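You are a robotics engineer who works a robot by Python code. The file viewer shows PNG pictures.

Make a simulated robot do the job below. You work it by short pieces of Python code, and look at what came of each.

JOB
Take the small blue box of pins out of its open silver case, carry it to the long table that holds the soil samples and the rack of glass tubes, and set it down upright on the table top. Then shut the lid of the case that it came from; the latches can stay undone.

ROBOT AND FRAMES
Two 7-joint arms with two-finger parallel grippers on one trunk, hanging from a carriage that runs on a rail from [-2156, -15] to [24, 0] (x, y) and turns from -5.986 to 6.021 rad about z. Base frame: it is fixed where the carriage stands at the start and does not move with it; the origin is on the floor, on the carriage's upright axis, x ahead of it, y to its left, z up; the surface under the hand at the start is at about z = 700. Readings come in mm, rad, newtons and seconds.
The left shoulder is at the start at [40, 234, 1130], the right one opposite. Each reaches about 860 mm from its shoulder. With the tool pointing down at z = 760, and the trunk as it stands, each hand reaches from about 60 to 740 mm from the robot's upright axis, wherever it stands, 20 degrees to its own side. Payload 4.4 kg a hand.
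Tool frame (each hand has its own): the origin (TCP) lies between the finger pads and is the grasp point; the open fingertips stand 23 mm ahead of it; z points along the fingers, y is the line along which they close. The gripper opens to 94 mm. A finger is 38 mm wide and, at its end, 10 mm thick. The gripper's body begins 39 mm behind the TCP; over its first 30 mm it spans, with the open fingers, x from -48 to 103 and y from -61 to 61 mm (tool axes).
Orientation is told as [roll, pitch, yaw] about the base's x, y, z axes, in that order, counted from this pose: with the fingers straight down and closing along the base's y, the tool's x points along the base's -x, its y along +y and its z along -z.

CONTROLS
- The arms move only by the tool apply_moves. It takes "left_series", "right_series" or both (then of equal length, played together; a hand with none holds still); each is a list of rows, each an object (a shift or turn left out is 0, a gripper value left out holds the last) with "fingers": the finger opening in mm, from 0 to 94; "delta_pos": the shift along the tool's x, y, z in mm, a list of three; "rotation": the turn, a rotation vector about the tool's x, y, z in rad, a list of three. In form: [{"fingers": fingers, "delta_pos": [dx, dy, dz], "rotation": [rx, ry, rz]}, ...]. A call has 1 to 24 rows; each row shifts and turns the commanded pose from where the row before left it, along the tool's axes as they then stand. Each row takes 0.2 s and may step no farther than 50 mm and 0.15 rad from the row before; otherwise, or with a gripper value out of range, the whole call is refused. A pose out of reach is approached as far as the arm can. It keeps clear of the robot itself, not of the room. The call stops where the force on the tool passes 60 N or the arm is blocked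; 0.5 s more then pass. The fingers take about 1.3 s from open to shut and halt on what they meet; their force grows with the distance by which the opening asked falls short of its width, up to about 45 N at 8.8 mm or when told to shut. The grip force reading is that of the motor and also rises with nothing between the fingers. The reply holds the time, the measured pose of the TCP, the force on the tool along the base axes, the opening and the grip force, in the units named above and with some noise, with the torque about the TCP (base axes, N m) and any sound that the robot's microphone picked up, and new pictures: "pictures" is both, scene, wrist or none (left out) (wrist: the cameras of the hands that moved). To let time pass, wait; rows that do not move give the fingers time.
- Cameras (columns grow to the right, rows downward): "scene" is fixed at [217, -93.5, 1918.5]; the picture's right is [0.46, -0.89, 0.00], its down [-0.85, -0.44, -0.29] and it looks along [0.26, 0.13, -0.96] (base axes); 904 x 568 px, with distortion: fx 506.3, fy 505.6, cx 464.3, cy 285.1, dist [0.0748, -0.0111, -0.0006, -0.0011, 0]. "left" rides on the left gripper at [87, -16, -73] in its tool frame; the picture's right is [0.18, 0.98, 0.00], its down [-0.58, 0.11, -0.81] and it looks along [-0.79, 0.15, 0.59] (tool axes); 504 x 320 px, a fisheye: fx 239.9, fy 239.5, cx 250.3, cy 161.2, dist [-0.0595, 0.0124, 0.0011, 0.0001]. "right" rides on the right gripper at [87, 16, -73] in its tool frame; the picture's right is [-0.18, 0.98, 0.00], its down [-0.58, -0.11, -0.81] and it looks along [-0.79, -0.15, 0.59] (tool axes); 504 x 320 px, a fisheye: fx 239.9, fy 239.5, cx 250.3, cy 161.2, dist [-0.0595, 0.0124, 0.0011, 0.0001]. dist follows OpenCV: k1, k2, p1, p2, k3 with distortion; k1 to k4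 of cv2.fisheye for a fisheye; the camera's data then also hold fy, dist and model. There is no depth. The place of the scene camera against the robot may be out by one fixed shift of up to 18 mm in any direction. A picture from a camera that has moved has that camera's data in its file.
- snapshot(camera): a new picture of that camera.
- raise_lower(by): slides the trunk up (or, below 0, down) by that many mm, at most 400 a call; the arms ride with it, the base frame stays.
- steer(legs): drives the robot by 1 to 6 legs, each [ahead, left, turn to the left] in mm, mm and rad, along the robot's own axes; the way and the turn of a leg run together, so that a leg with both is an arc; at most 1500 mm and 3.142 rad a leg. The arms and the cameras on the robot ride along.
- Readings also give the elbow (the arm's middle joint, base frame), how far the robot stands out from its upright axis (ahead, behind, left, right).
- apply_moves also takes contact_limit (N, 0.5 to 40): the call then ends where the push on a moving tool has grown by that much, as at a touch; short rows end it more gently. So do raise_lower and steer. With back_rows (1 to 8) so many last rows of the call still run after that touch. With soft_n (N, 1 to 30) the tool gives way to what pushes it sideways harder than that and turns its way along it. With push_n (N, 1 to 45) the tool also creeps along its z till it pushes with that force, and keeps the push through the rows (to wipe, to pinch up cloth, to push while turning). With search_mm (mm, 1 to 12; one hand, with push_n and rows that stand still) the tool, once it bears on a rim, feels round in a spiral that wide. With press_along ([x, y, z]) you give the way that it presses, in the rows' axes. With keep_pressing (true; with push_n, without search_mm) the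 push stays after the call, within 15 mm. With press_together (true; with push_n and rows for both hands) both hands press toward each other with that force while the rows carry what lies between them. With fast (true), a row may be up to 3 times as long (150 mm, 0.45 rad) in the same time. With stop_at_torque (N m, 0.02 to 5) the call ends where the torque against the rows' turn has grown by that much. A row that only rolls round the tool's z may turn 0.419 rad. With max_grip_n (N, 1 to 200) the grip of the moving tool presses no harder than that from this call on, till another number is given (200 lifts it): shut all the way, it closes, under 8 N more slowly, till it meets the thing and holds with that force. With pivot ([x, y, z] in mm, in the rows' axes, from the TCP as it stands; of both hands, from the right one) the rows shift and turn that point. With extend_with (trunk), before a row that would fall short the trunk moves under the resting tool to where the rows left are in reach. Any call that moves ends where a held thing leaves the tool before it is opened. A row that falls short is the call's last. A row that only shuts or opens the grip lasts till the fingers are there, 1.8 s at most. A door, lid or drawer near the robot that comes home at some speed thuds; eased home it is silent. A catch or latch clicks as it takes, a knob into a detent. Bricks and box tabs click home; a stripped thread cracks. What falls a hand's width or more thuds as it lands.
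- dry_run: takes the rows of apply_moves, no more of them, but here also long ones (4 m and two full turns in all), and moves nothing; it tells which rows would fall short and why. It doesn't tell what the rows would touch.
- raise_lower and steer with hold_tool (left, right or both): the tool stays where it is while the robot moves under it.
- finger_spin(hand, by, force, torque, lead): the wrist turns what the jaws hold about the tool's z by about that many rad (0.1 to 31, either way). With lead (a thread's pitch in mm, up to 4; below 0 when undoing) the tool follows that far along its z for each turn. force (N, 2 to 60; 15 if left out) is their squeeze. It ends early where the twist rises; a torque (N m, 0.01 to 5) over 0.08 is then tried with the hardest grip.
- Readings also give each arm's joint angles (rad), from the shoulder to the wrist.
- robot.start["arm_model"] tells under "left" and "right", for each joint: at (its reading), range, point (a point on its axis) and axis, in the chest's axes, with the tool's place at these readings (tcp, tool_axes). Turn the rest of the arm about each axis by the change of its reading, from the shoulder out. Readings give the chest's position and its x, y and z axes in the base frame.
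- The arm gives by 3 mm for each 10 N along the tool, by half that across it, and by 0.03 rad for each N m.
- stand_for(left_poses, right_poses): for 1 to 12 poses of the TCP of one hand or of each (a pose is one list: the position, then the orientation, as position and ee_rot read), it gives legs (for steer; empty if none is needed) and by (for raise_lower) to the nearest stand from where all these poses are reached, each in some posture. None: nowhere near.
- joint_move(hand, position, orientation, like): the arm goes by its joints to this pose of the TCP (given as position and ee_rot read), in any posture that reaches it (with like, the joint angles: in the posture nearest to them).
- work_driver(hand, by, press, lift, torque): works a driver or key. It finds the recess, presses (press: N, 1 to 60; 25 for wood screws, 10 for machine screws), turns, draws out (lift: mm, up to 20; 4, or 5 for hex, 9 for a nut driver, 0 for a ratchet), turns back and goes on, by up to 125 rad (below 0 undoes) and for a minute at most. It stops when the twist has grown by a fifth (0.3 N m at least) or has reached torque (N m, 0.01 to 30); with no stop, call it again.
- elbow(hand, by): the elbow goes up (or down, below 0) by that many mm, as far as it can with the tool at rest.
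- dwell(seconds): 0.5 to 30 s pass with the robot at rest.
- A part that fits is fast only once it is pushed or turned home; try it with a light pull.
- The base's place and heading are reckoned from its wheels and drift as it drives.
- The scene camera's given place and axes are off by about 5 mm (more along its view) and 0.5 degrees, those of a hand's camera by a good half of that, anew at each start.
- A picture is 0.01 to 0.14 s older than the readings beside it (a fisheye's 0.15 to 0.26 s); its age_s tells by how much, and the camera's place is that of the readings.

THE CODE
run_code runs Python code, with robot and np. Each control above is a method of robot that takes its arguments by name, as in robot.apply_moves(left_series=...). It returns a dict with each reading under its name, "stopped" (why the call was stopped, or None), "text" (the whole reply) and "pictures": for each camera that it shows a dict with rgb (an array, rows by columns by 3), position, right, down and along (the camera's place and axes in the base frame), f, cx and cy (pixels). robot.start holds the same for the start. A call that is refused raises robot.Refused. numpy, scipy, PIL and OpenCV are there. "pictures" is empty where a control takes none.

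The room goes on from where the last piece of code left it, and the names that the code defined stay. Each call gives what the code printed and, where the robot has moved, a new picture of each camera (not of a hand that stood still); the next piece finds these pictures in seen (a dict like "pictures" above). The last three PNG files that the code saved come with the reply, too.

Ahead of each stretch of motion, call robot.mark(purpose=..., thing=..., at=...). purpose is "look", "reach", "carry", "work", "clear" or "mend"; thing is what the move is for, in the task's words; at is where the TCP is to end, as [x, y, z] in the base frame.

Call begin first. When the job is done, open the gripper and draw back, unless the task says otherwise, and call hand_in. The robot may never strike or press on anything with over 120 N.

Request:
begin()

```text
The code runs in /workdir/runs/start0.
time: 0.0
left_position: [545.4, 296.1, 1349.1]
left_ee_rot: [0.0, 0.001, 0.0]
left_force: [-0.1, 0.2, 0.8]
left_ft_torque: [0.01, 0.02, -0.01]
left_gripper_width: 93.7
left_gripper_force: 0.0
left_joint angles: [2.361, 0.565, -1.881, 1.052, 2.089, -2.011, 0.499]
left_elbow: [280.9, 408.6, 1359.4]
right_position: [585.2, -210.3, 1370.5]
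right_ee_rot: [0.001, -0.002, 0.001]
right_force: [-0.6, 0.3, -0.5]
right_ft_torque: [0.0, 0.01, 0.03]
right_gripper_width: 94.0
right_gripper_force: 0.2
right_joint angles: [2.344, 0.271, -1.997, 0.716, -0.935, 2.011, -2.714]
right_elbow: [310.6, -307.9, 1377.0]
trunk travel left (down, up): [-267.0, 503.0]
robot x, y, heading: [3.1, 4.2, -0.002]
stands out: [637.0, 94.0, 487.0, 386.0]
chest position: [-0.8, 1.6, 1129.7]
chest axes: [[1.0, 0.0, 0.0], [0.0, 1.0, 0.0], [0.0, 0.0, 1.0]]
at 0 s; pictures: scene, right, left
```

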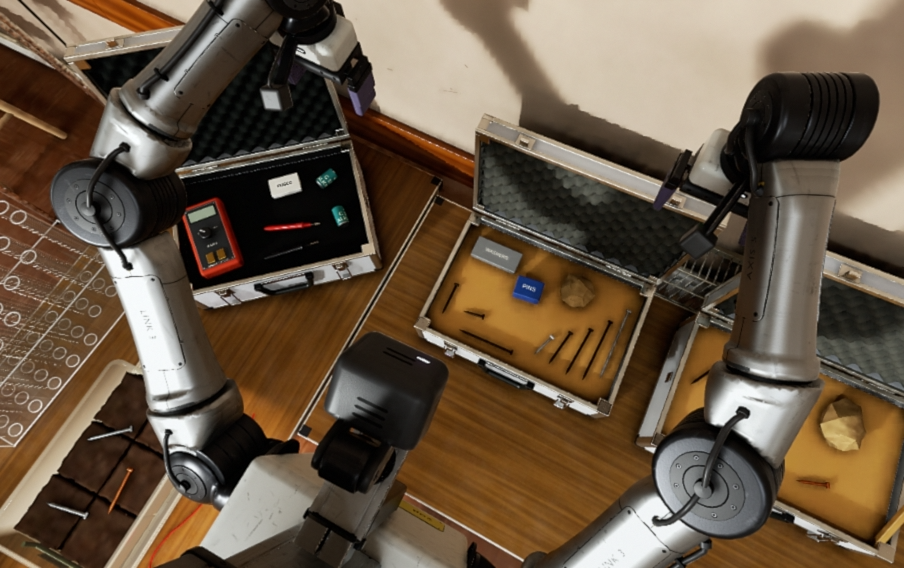

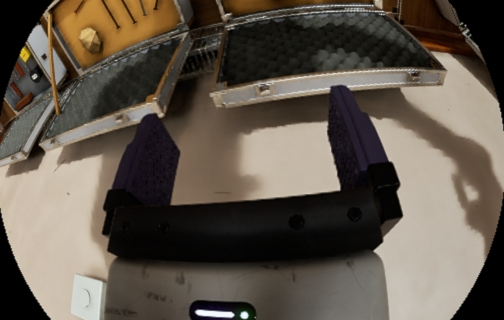

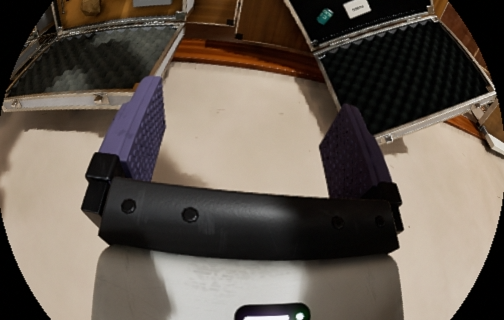

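```python
import numpy as np, cv2, os
from PIL import Image
s=robot.start
print(s.keys())
print(s['text'])
for k,v in s['pictures'].items():
    print(k,{a:b for a,b in v.items() if a!='rgb'})
print(s['arm_model'])
im=s['pictures']['scene']['rgb']
Image.fromarray(im).resize((1808,1136),Image.LANCZOS).save('s0.png')
Image.fromarray(im[90:440,390:740]).resize((1400,1400),Image.LANCZOS).save('s0c.png')
print([m for m in dir(robot) if not m.startswith('_')])
```

```text
dict_keys(['stopped', 'text', 'time', 'left_position', 'left_ee_rot', 'left_force', 'left_ft_torque', 'left_gripper_width', 'left_gripper_force', 'left_joint angles', 'left_elbow', 'right_position', 'right_ee_rot', 'right_force', 'right_ft_torque', 'right_gripper_width', 'right_gripper_force', 'right_joint angles', 'right_elbow', 'trunk travel left (down, up)', 'robot x, y, heading', 'stands out', 'chest position', 'chest axes', 'pictures', 'arm_model'])
time: 0.0
left_position: [545.4, 296.1, 1349.1]
left_ee_rot: [0.0, 0.001, 0.0]
left_force: [-0.1, 0.2, 0.8]
left_ft_torque: [0.01, 0.02, -0.01]
left_gripper_width: 93.7
left_gripper_force: 0.0
left_joint angles: [2.361, 0.565, -1.881, 1.052, 2.089, -2.011, 0.499]
left_elbow: [280.9, 408.6, 1359.4]
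right_position: [585.2, -210.3, 1370.5]
right_ee_rot: [0.001, -0.002, 0.001]
right_force: [-0.6, 0.3, -0.5]
right_ft_torque: [0.0, 0.01, 0.03]
right_gripper_width: 94.0
right_gripper_force: 0.2
right_joint angles: [2.344, 0.271, -1.997, 0.716, -0.935, 2.011, -2.714]
right_elbow: [310.6, -307.9, 1377.0]
trunk travel left (down, up): [-267.0, 503.0]
robot x, y, heading: [3.1, 4.2, -0.002]
stands out: [637.0, 94.0, 487.0, 386.0]
chest position: [-0.8, 1.6, 1129.7]
chest axes: [[1.0, 0.0, 0.0], [0.0, 1.0, 0.0], [0.0, 0.0, 1.0]]
scene {'position': array([ 217. ,  -93.5, 1918.5]), 'right': array([ 0.4559, -0.89  ,  0.    ]), 'down': array([-0.8506, -0.4357, -0.2943]), 'along': array([ 0.2619,  0.1342, -0.9557]), 'f': 506.3, 'cx': 464.3, 'cy': 285.1, 'fy': 505.6, 'dist': array([ 0.0748, -0.0111, -0.0006, -0.0011,  0.    ]), 'model': 'radial', 'age_s': 0.103}
right {'position': array([ 497.9, -194.7, 1444.1]), 'right': array([0.1829, 0.9831, 0.0011]), 'down': array([ 0.5794, -0.1088,  0.8078]), 'along': array([ 0.7943, -0.1472, -0.5894]), 'f': 239.9, 'cx': 250.3, 'cy': 161.2, 'fy': 239.5, 'dist': array([-0.0595,  0.0124,  0.0011,  0.0001]), 'model': 'fisheye', 'age_s': 0.19}
left {'position': array([ 459.9,  278.9, 1421.7]), 'right': array([-1.846e-01,  9.828e-01,  7.000e-04]), 'down': array([0.5813, 0.1087, 0.8064]), 'along': array([ 0.7924,  0.1494, -0.5914]), 'f': 239.9, 'cx': 250.3, 'cy': 161.2, 'fy': 239.5, 'dist': array([-0.0595,  0.0124,  0.0011,  0.0001]), 'model': 'fisheye', 'age_s': 0.205}
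{'left': {'at': [2.36143, 0.56496, -1.88181, 1.05208, 2.08933, -2.0101, 0.49864], 'range': [[-1.15192, 2.96706], [-0.40143, 2.56563], [-2.56563, 2.56563], [0.03491, 2.51327], [-2.86234, 2.86234], [-2.00713, 2.00713], [-3.00197, 3.00197]], 'point': [[40.0, 161.4, 0.0], [40.0, 234.3, 0.0], [106.7, 294.5, 67.5], [280.5, 409.7, 229.4], [370.5, 391.6, 287.8], [546.4, 295.8, 381.9], [546.4, 295.8, 326.9]], 'axis': [[0.0, -1.0, 0.0], [-0.7108, 0.0, 0.7034], [-0.5941, -0.5354, -0.6003], [0.5614, 0.2585, -0.7861], [-0.7948, 0.4329, -0.4253], [-0.4784, -0.8782, 0.0], [0.0, 0.0, 1.0]], 'slides': [False, False, False, False, False, False, False], 'tcp': [546.4, 295.8, 219.9], 'tool_axes': [[-1.0, 0.0001, 0.0], [0.0001, 1.0, 0.0], [0.0, 0.0, -1.0]]}, 'right': {'at': [2.34468, 0.27018, -1.99683, 0.71576, -0.9355, 2.00992, -2.71469], 'range': [[-1.15192, 2.96706], [-0.40143, 2.56563], [-2.56563, 2.56563], [0.03491, 2.51327], [-2.86234, 2.86234], [-2.00713, 2.00713], [-3.00197, 3.00197]], 'point': [[40.0, -161.4, 0.0], [40.0, -234.4, 0.0], [117.4, -264.3, 75.7], [312.6, -306.9, 248.3], [401.6, -294.1, 309.5], [583.9, -211.2, 403.7], [584.0, -211.2, 348.7]], 'axis': [[0.0, -1.0, 0.0], [0.6989, 0.0, -0.7152], [0.6892, -0.2669, 0.6736], [-0.5576, 0.3983, 0.7284], [0.8237, 0.3745, 0.4258], [-0.4139, 0.9103, 0.0001], [0.0005, 0.0003, -1.0]], 'slides': [False, False, False, False, False, False, False], 'tcp': [584.0, -211.1, 241.7], 'tool_axes': [[-1.0, 0.0001, -0.0005], [0.0001, 1.0, 0.0003], [0.0005, 0.0003, -1.0]]}}
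['Refused', 'start']
at 0 s; pictures: s0.png, s0c.png
```

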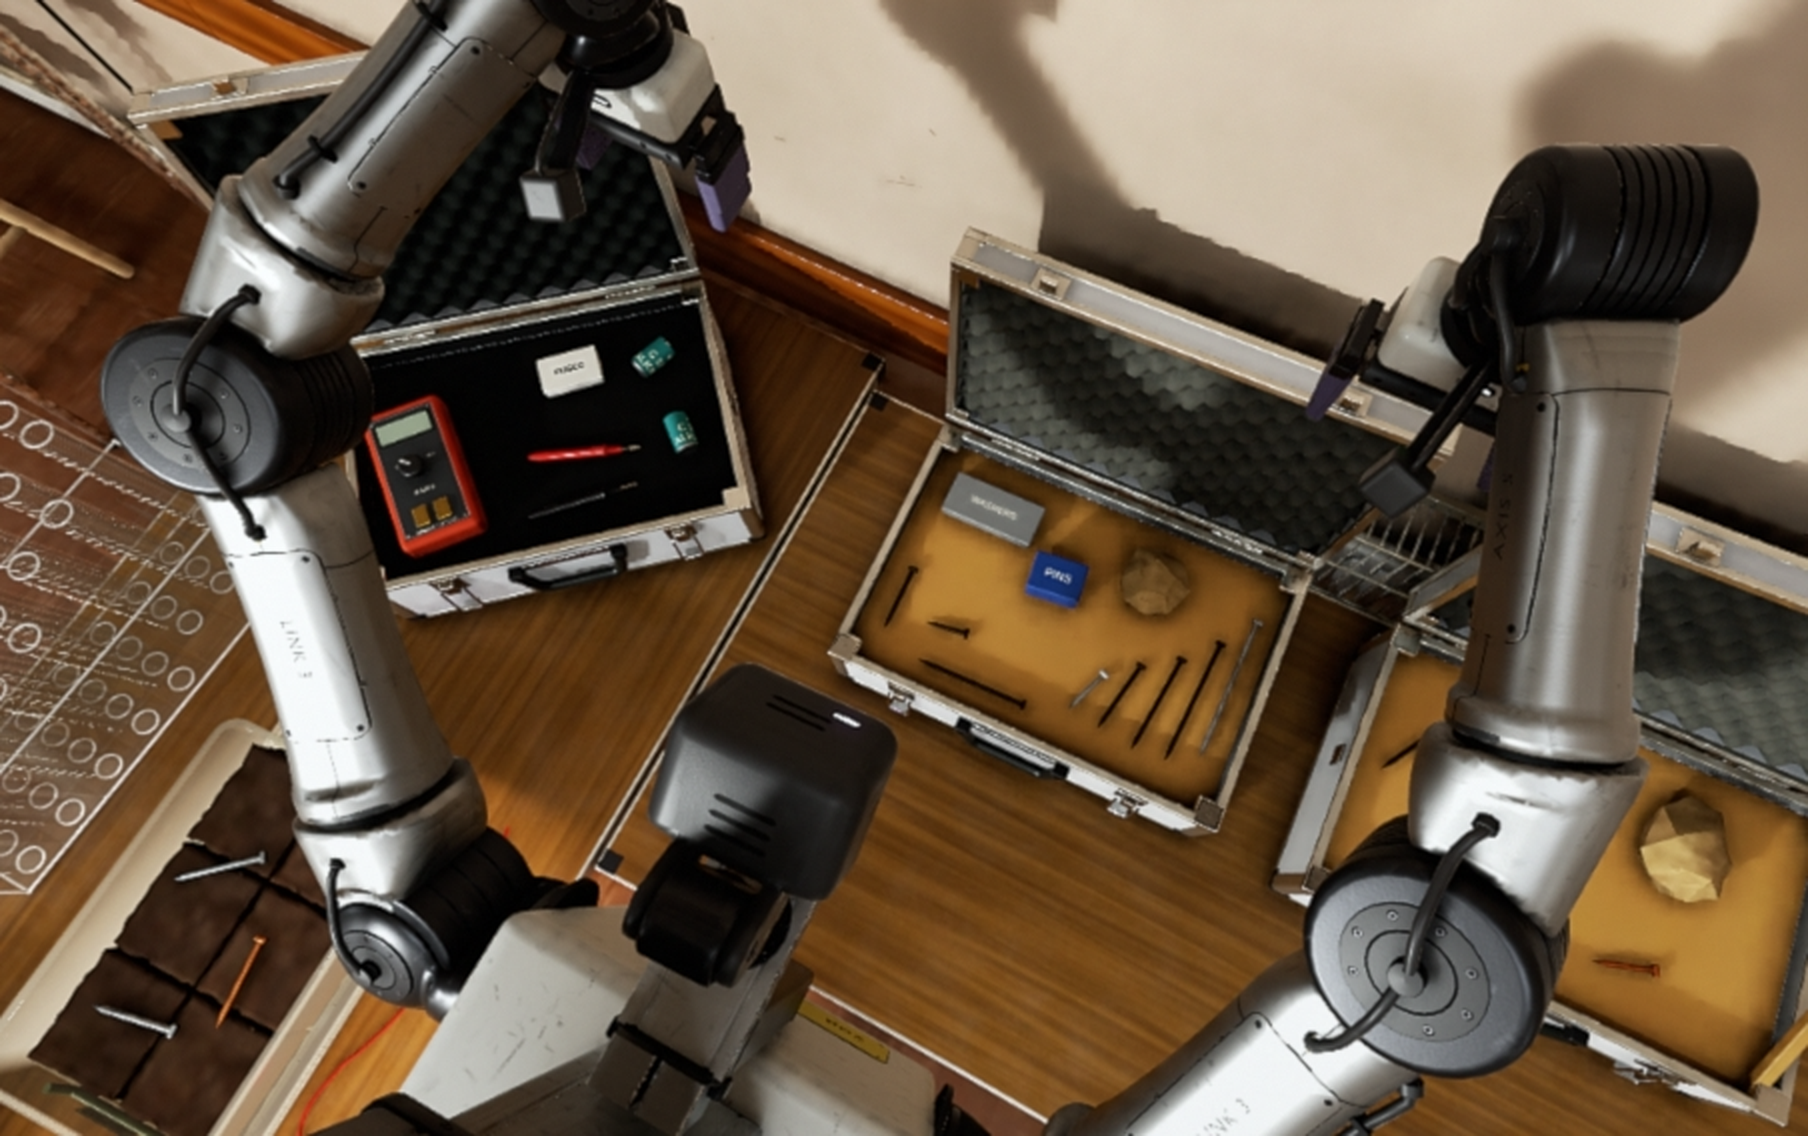

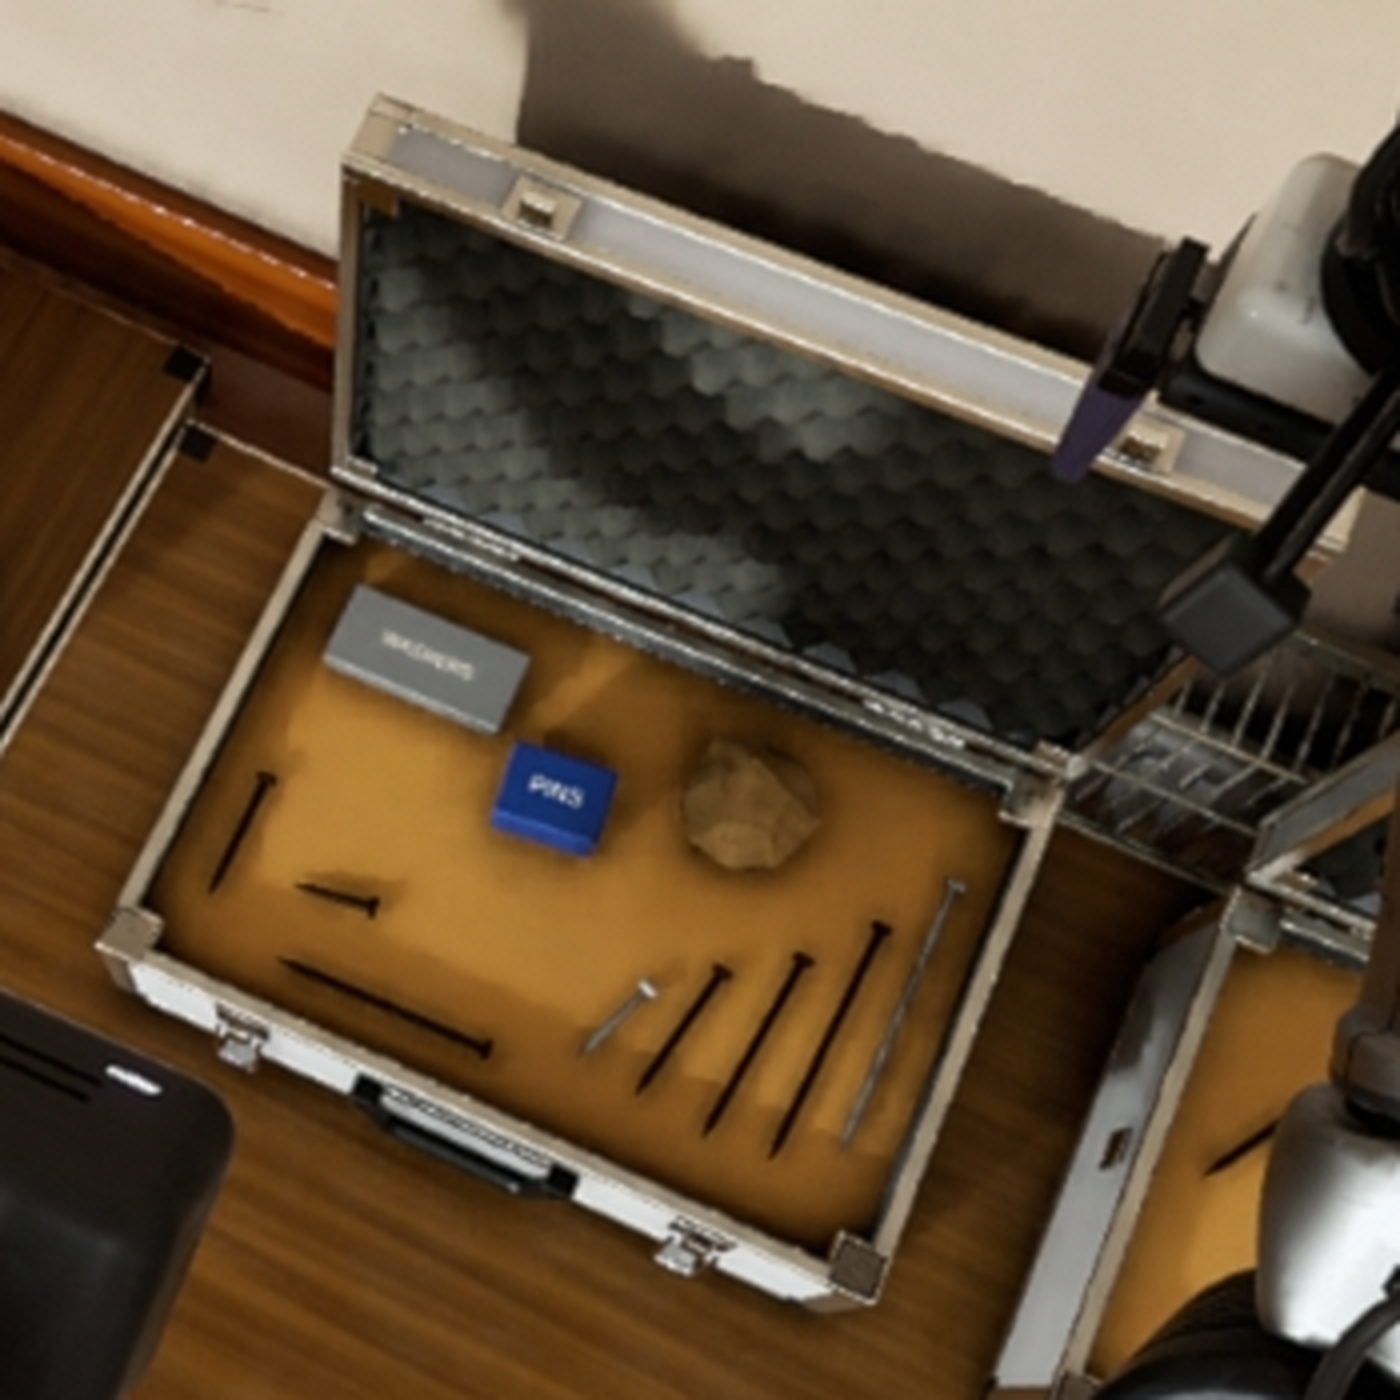

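```python
from scipy.spatial.transform import Rotation as Rot
def K(c): return np.array([[c['f'],0,c['cx']],[0,c['fy'],c['cy']],[0,0,1.]])
def Rc(c): return np.stack([c['right'],c['down'],c['along']],1)
def ray(c,uv):
    p=np.array(uv,float).reshape(-1,1,2)
    if c['model']=='fisheye': n=cv2.fisheye.undistortPoints(p,K(c),np.array(c['dist']))
    else: n=cv2.undistortPoints(p,K(c),np.array(c['dist']))
    n=n.reshape(-1,2); d=np.c_[n,np.ones(len(n))]@Rc(c).T
    return d/np.linalg.norm(d,axis=1,keepdims=True)
def onz(c,uv,z):
    d=ray(c,uv); t=(z-c['position'][2])/d[:,2]
    return (c['position']+d*t[:,None]).squeeze()
def proj(c,P):
    P=np.array(P,float).reshape(-1,3); q=(P-c['position'])@Rc(c)
    if c['model']=='fisheye':
        r=np.hypot(q[:,0],q[:,1]); th=np.arctan2(r,q[:,2]); k=c['dist']
        td=th*(1+k[0]*th**2+k[1]*th**4+k[2]*th**6+k[3]*th**8)
        return np.c_[c['cx']+c['f']*td*q[:,0]/r,c['cy']+c['fy']*td*q[:,1]/r]
    x=q[:,0]/q[:,2];y=q[:,1]/q[:,2];k1,k2,p1,p2,k3=c['dist'];r2=x*x+y*y
    f=1+k1*r2+k2*r2**2+k3*r2**3
    xd=x*f+2*p1*x*y+p2*(r2+2*x*x); yd=y*f+p1*(r2+2*y*y)+2*p2*x*y
    return np.c_[c['cx']+c['f']*xd,c['cy']+c['fy']*yd]
def tri(obs):
    A=np.zeros((3,3));b=np.zeros(3)
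    for c,uv in obs:
        d=ray(c,uv)[0];M=np.eye(3)-np.outer(d,d);A+=M;b+=M@c['position']
    P=np.linalg.solve(A,b)
    return P,[np.round(proj(c,P)[0]-uv,1) for c,uv in obs]
def ortho(c,z,x0,x1,y0,y1,sc,name,grid=100):
    # picture: up=+x, left=+y
    xs=np.arange(x1,x0,-1/sc);ys=np.arange(y1,y0,-1/sc)
    X,Y=np.meshgrid(xs,ys,indexing='ij')
    uv=proj(c,np.c_[X.ravel(),Y.ravel(),np.full(X.size,z)]).astype(np.float32).reshape(X.shape+(2,))
    o=cv2.remap(np.ascontiguousarray(c['rgb']),uv[...,0],uv[...,1],cv2.INTER_CUBIC)
    for x in range(int(np.ceil(x0/grid)*grid),int(x1),grid):
        r=int((x1-x)*sc); o[r:r+1,::3]=(0,255,255); cv2.putText(o,str(x),(2,r-2),0,0.45,(0,255,255),1)
    for y in range(int(np.ceil(y0/grid)*grid),int(y1),grid):
        r=int((y1-y)*sc); o[::3,r:r+1]=(0,255,255); cv2.putText(o,str(y),(r+2,12),0,0.45,(0,255,255),1)
    Image.fromarray(o).save(name)
def crop(c,u0,v0,u1,v1,k,name,pts=None,gamma=1.0):
    im=np.ascontiguousarray(c['rgb'][v0:v1,u0:u1])
    o=cv2.resize(im,None,fx=k,fy=k,interpolation=cv2.INTER_CUBIC)
    if gamma!=1: o=(255*(o/255.)**gamma).astype(np.uint8)
    st=10 if k>=6 else 20
    for u in range((u0//st+1)*st,u1,st):
        x=int((u-u0+.5)*k); cv2.line(o,(x,0),(x,8),(0,255,255),1); cv2.putText(o,str(u),(x-12,20),0,0.38,(0,255,255),1)
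    for v in range((v0//st+1)*st,v1,st):
        y=int((v-v0+.5)*k); cv2.line(o,(0,y),(8,y),(0,255,255),1); cv2.putText(o,str(v),(10,y+4),0,0.38,(0,255,255),1)
    if pts is not None:
        for u,v in pts: cv2.circle(o,(int((u-u0+.5)*k),int((v-v0+.5)*k)),3,(0,255,0),1)
    Image.fromarray(o).save(name)
S0=s['pictures']['scene'];R0=s['pictures']['right'];L0=s['pictures']['left']
ortho(S0,700,-400,1100,-900,1300,0.75,'o.png')
crop(R0,0,0,504,180,3,'r.png')
crop(L0,0,0,504,180,3,'l.png')
```

```text
at 0 s; pictures: o.png, r.png, l.png
```

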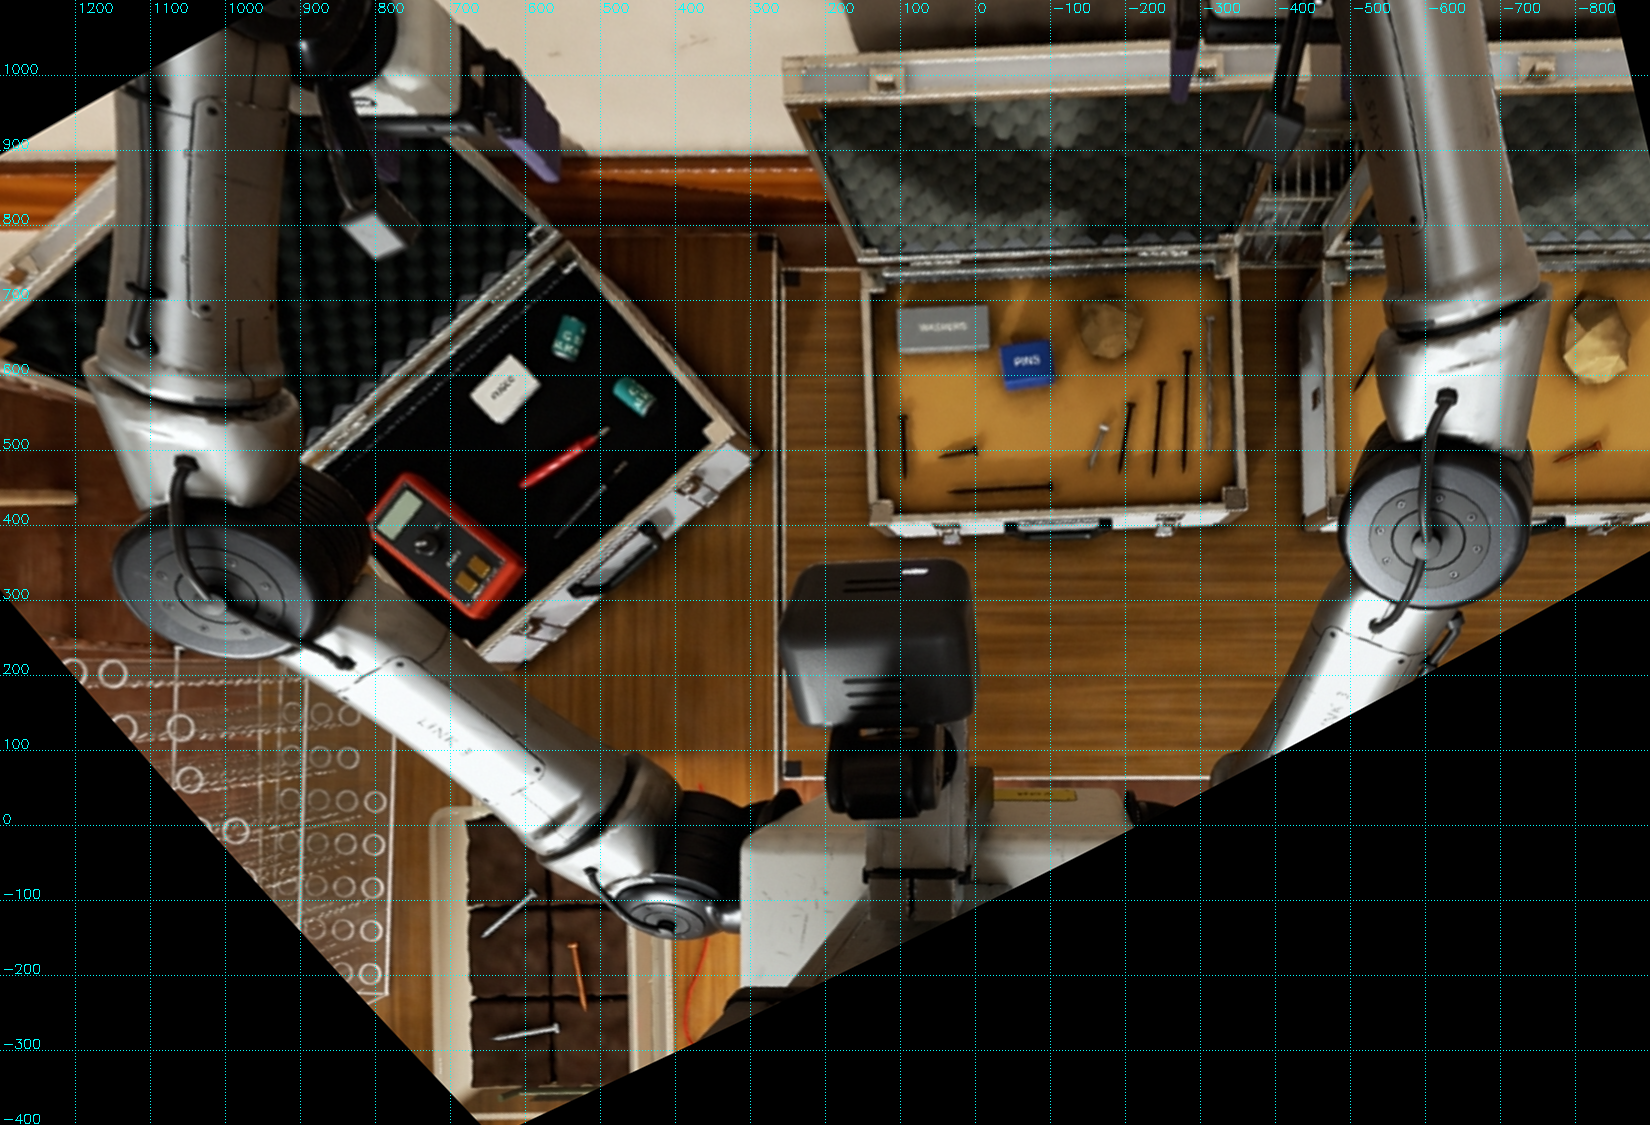

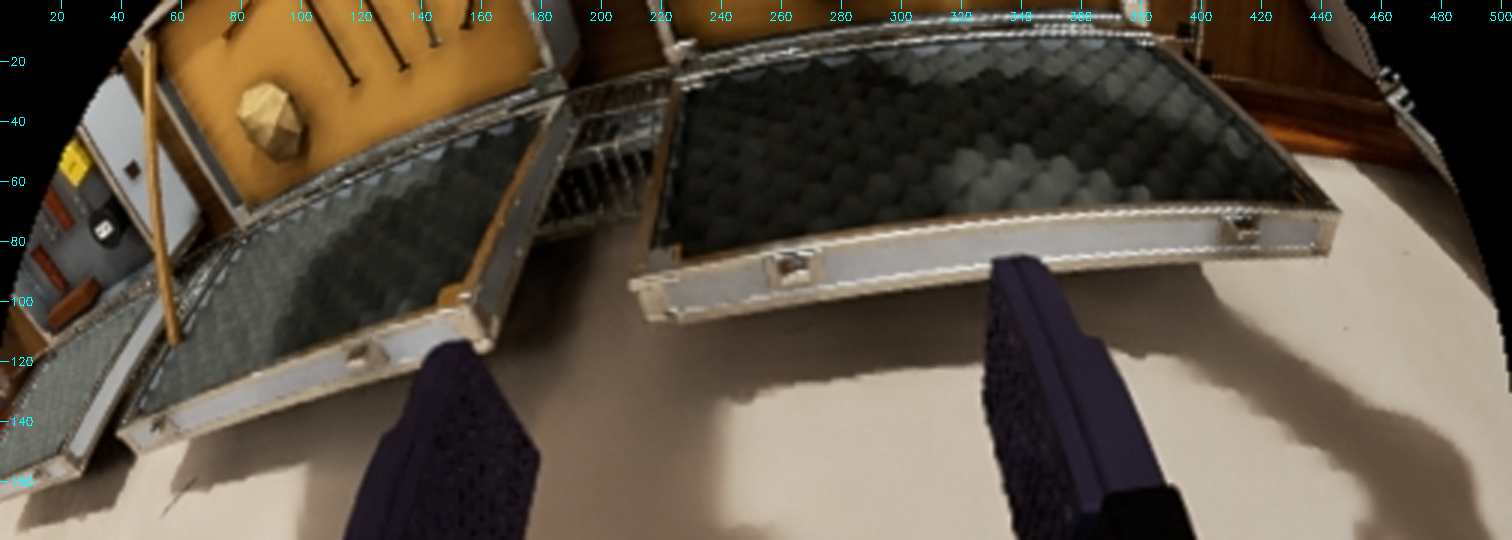

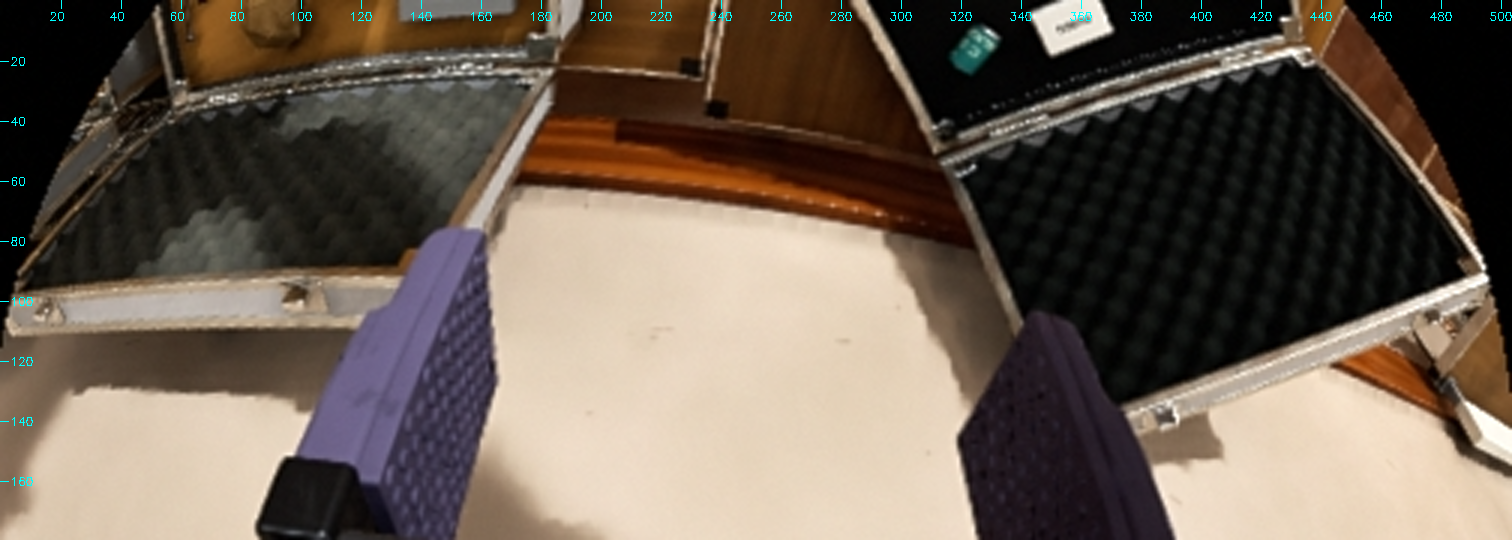

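```python
crop(S0,410,100,580,250,8,'a.png',gamma=0.8)
crop(L0,0,0,260,120,6,'b.png',gamma=0.8)
crop(R0,200,0,460,120,6,'c.png',gamma=0.8)
```

```text
at 0 s; pictures: a.png, b.png, c.png
```

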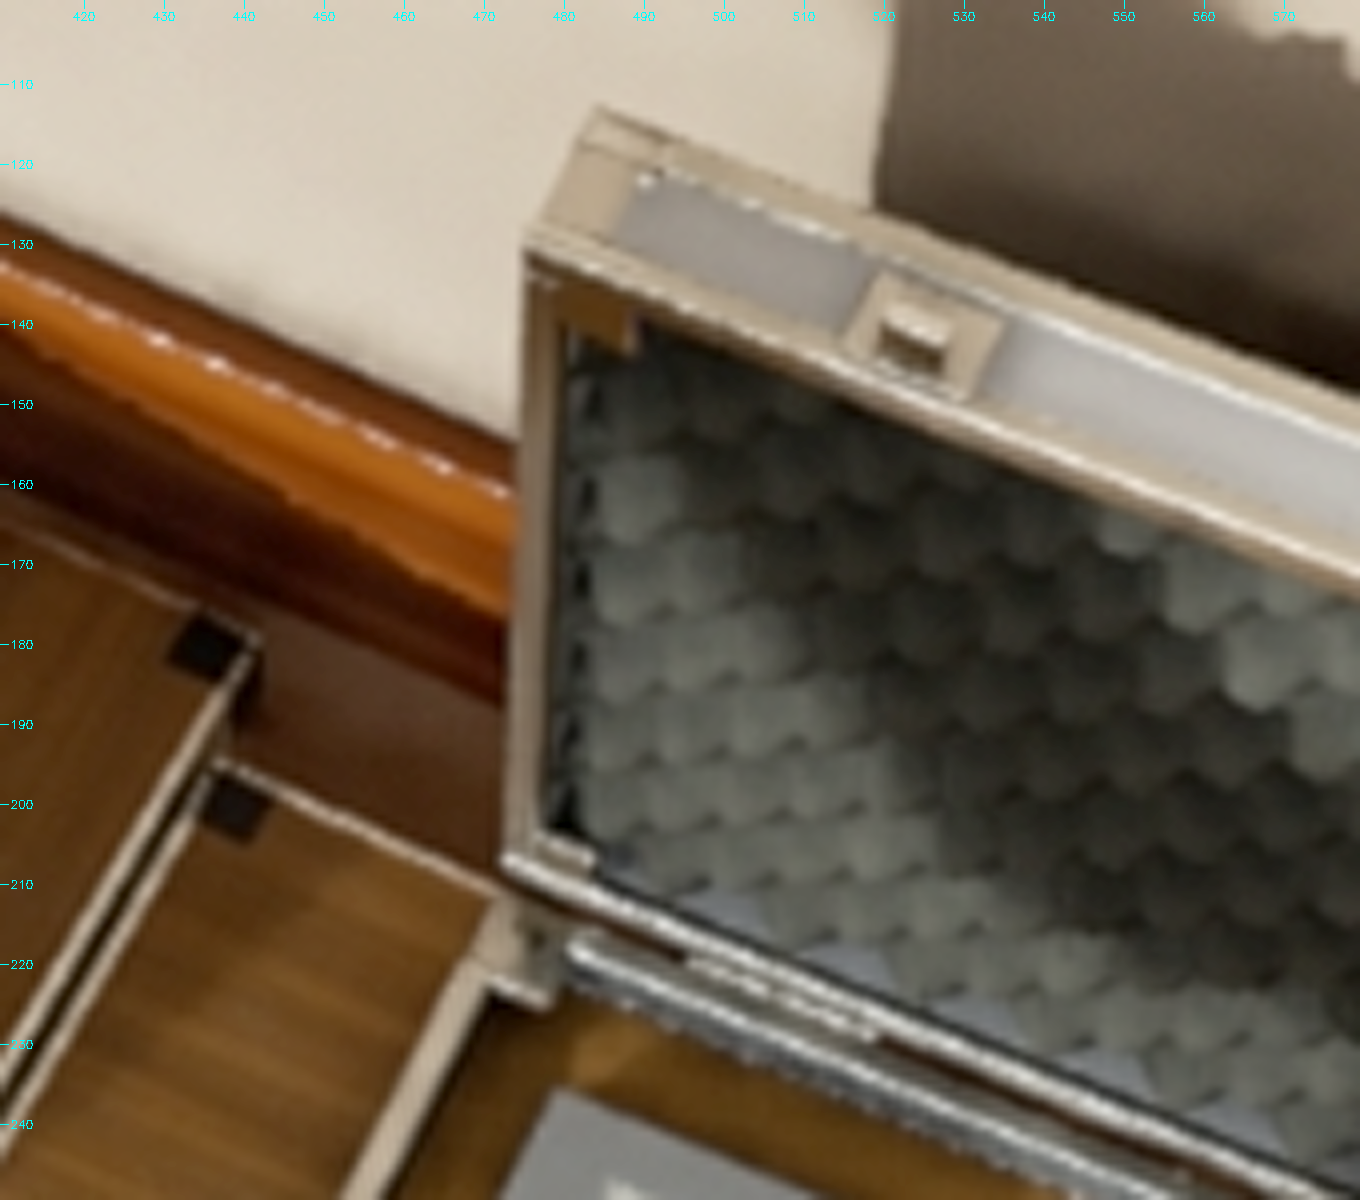

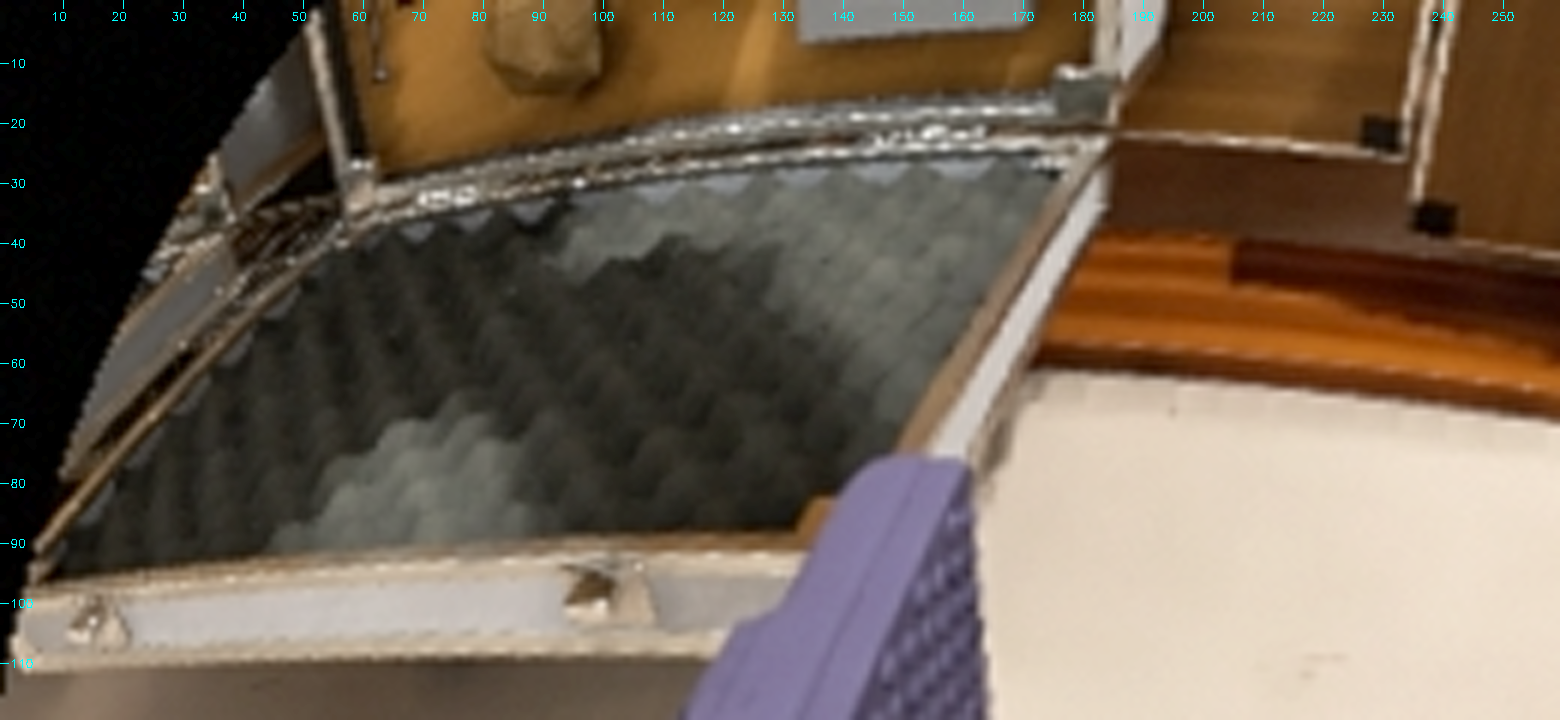

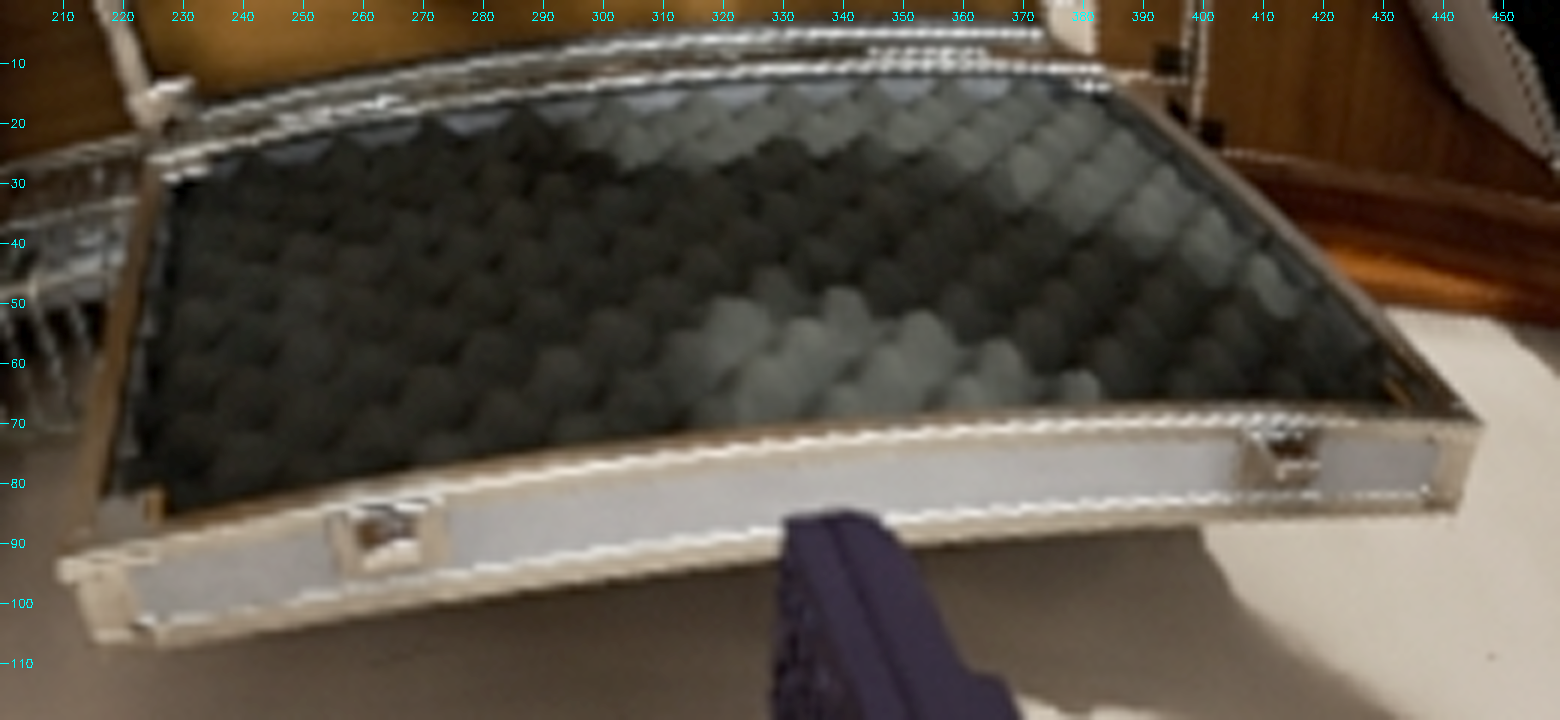

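```python
np.set_printoptions(precision=1,suppress=True)
F={
'sqL':[(S0,(435.5,180.5)),(L0,(238.5,35.8)),(R0,(401.3,21.3))],
'sqF':[(S0,(439,200.8)),(L0,(229.5,21.8)),(R0,(394,9.3))],
'hingeL':[(S0,(507,224.3)),(L0,(154.5,22.3)),(R0,(354,8.8))],
'hookL':[(S0,(524,141.5)),(L0,(97.5,99.5)),(R0,(415,75.5))],
'hookR':[(S0,(675.5,201)),(L0,(14,104)),(R0,(263.8,89.5))],
'hingeR':[(S0,(618.5,270.5)),(L0,(74.5,32.3)),(R0,(256,17.8))],
'lidTLf':[(S0,(475.3,130)),(R0,(446.5,70))],
'lidTLb':[(S0,(484.5,112.8)),(R0,(442.5,85))],
'lidTRf':[(L0,(3,97)),(R0,(209,93))],
'lidTRb':[(L0,(2,111)),(R0,(215,106.5))],
'washBL':[(S0,(479.3,235.5)),(L0,(170,4))],
'washBR':[(S0,(522,253.3)),(L0,(132.8,6.6))],
}
for k,o in F.items():
    print(k,*tri(o))
    if len(o)==3: print('    wrists only',*tri(o[1:]))
crop(S0,500,260,560,320,20,'a.png',gamma=0.8)
crop(S0,400,280,680,440,5,'b.png',gamma=0.8)
crop(S0,100,200,460,568,4,'c.png',gamma=0.8)
```

```text
sqL [775.3 293.1 696.7] [array([-4.6, -0.9]), array([-2.2,  0.4]), array([-1.4, -0. ])]
    wrists only [774.1 300.1 695.5] [array([-0. ,  0.2]), array([-0. , -0.3])]
sqF [729.8 257.7 692.9] [array([-4.3, -1.3]), array([-2.1,  0.4]), array([-1.6, -0.3])]
    wrists only [728.7 264.1 693. ] [array([-0. ,  0.4]), array([-0.1, -0.4])]
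hingeL [703.5  52.8 804.5] [array([-4.4, -1.8]), array([-1.6,  0.6]), array([-2.6, -0.5])]
    wrists only [701.6  59.  808.5] [array([-0. ,  0.5]), array([-0.1, -0.5])]
hookL [ 714.    51.7 1136.5] [array([-4.5, -1.7]), array([-2. ,  0.5]), array([-3. , -0.4])]
    wrists only [ 712.5   57.5 1137.8] [array([0. , 0.5]), array([-0.1, -0.5])]
hookR [ 727.4 -223.5 1133.9] [array([-4.9, -2.6]), array([-0.4,  0.1]), array([-5.2,  0.1])]
    wrists only [ 724.4 -215.1 1137.9] [array([0. , 0.4]), array([-0.1, -0.6])]
hingeR [ 710.7 -226.8  816. ] [array([-4. , -1.7]), array([-0.4,  0.3]), array([-3.2,  0.2])]
    wrists only [ 707.5 -218.2  824.5] [array([0. , 0.3]), array([-0.1, -0.4])]
lidTLf [ 691.3  127.5 1145.5] [array([ 0.1, -0.2]), array([ 0. , -0.2])]
lidTLb [ 726.1  127.7 1148.6] [array([-0.2,  0.4]), array([-0. ,  0.4])]
lidTRf [ 732.  -312.8 1106.6] [array([0.1, 1.6]), array([-0.6, -2.3])]
lidTRb [ 749.4 -302.5 1133.7] [array([-0. , -0.2]), array([0.1, 0.3])]
washBL [655.7  92.4 776.5] [array([-0.8,  1.1]), array([-0.3,  1. ])]
washBR [658.7 -20.1 782.5] [array([-0.8,  1.1]), array([-0.3,  1. ])]
at 0 s; pictures: a.png, b.png, c.png
```

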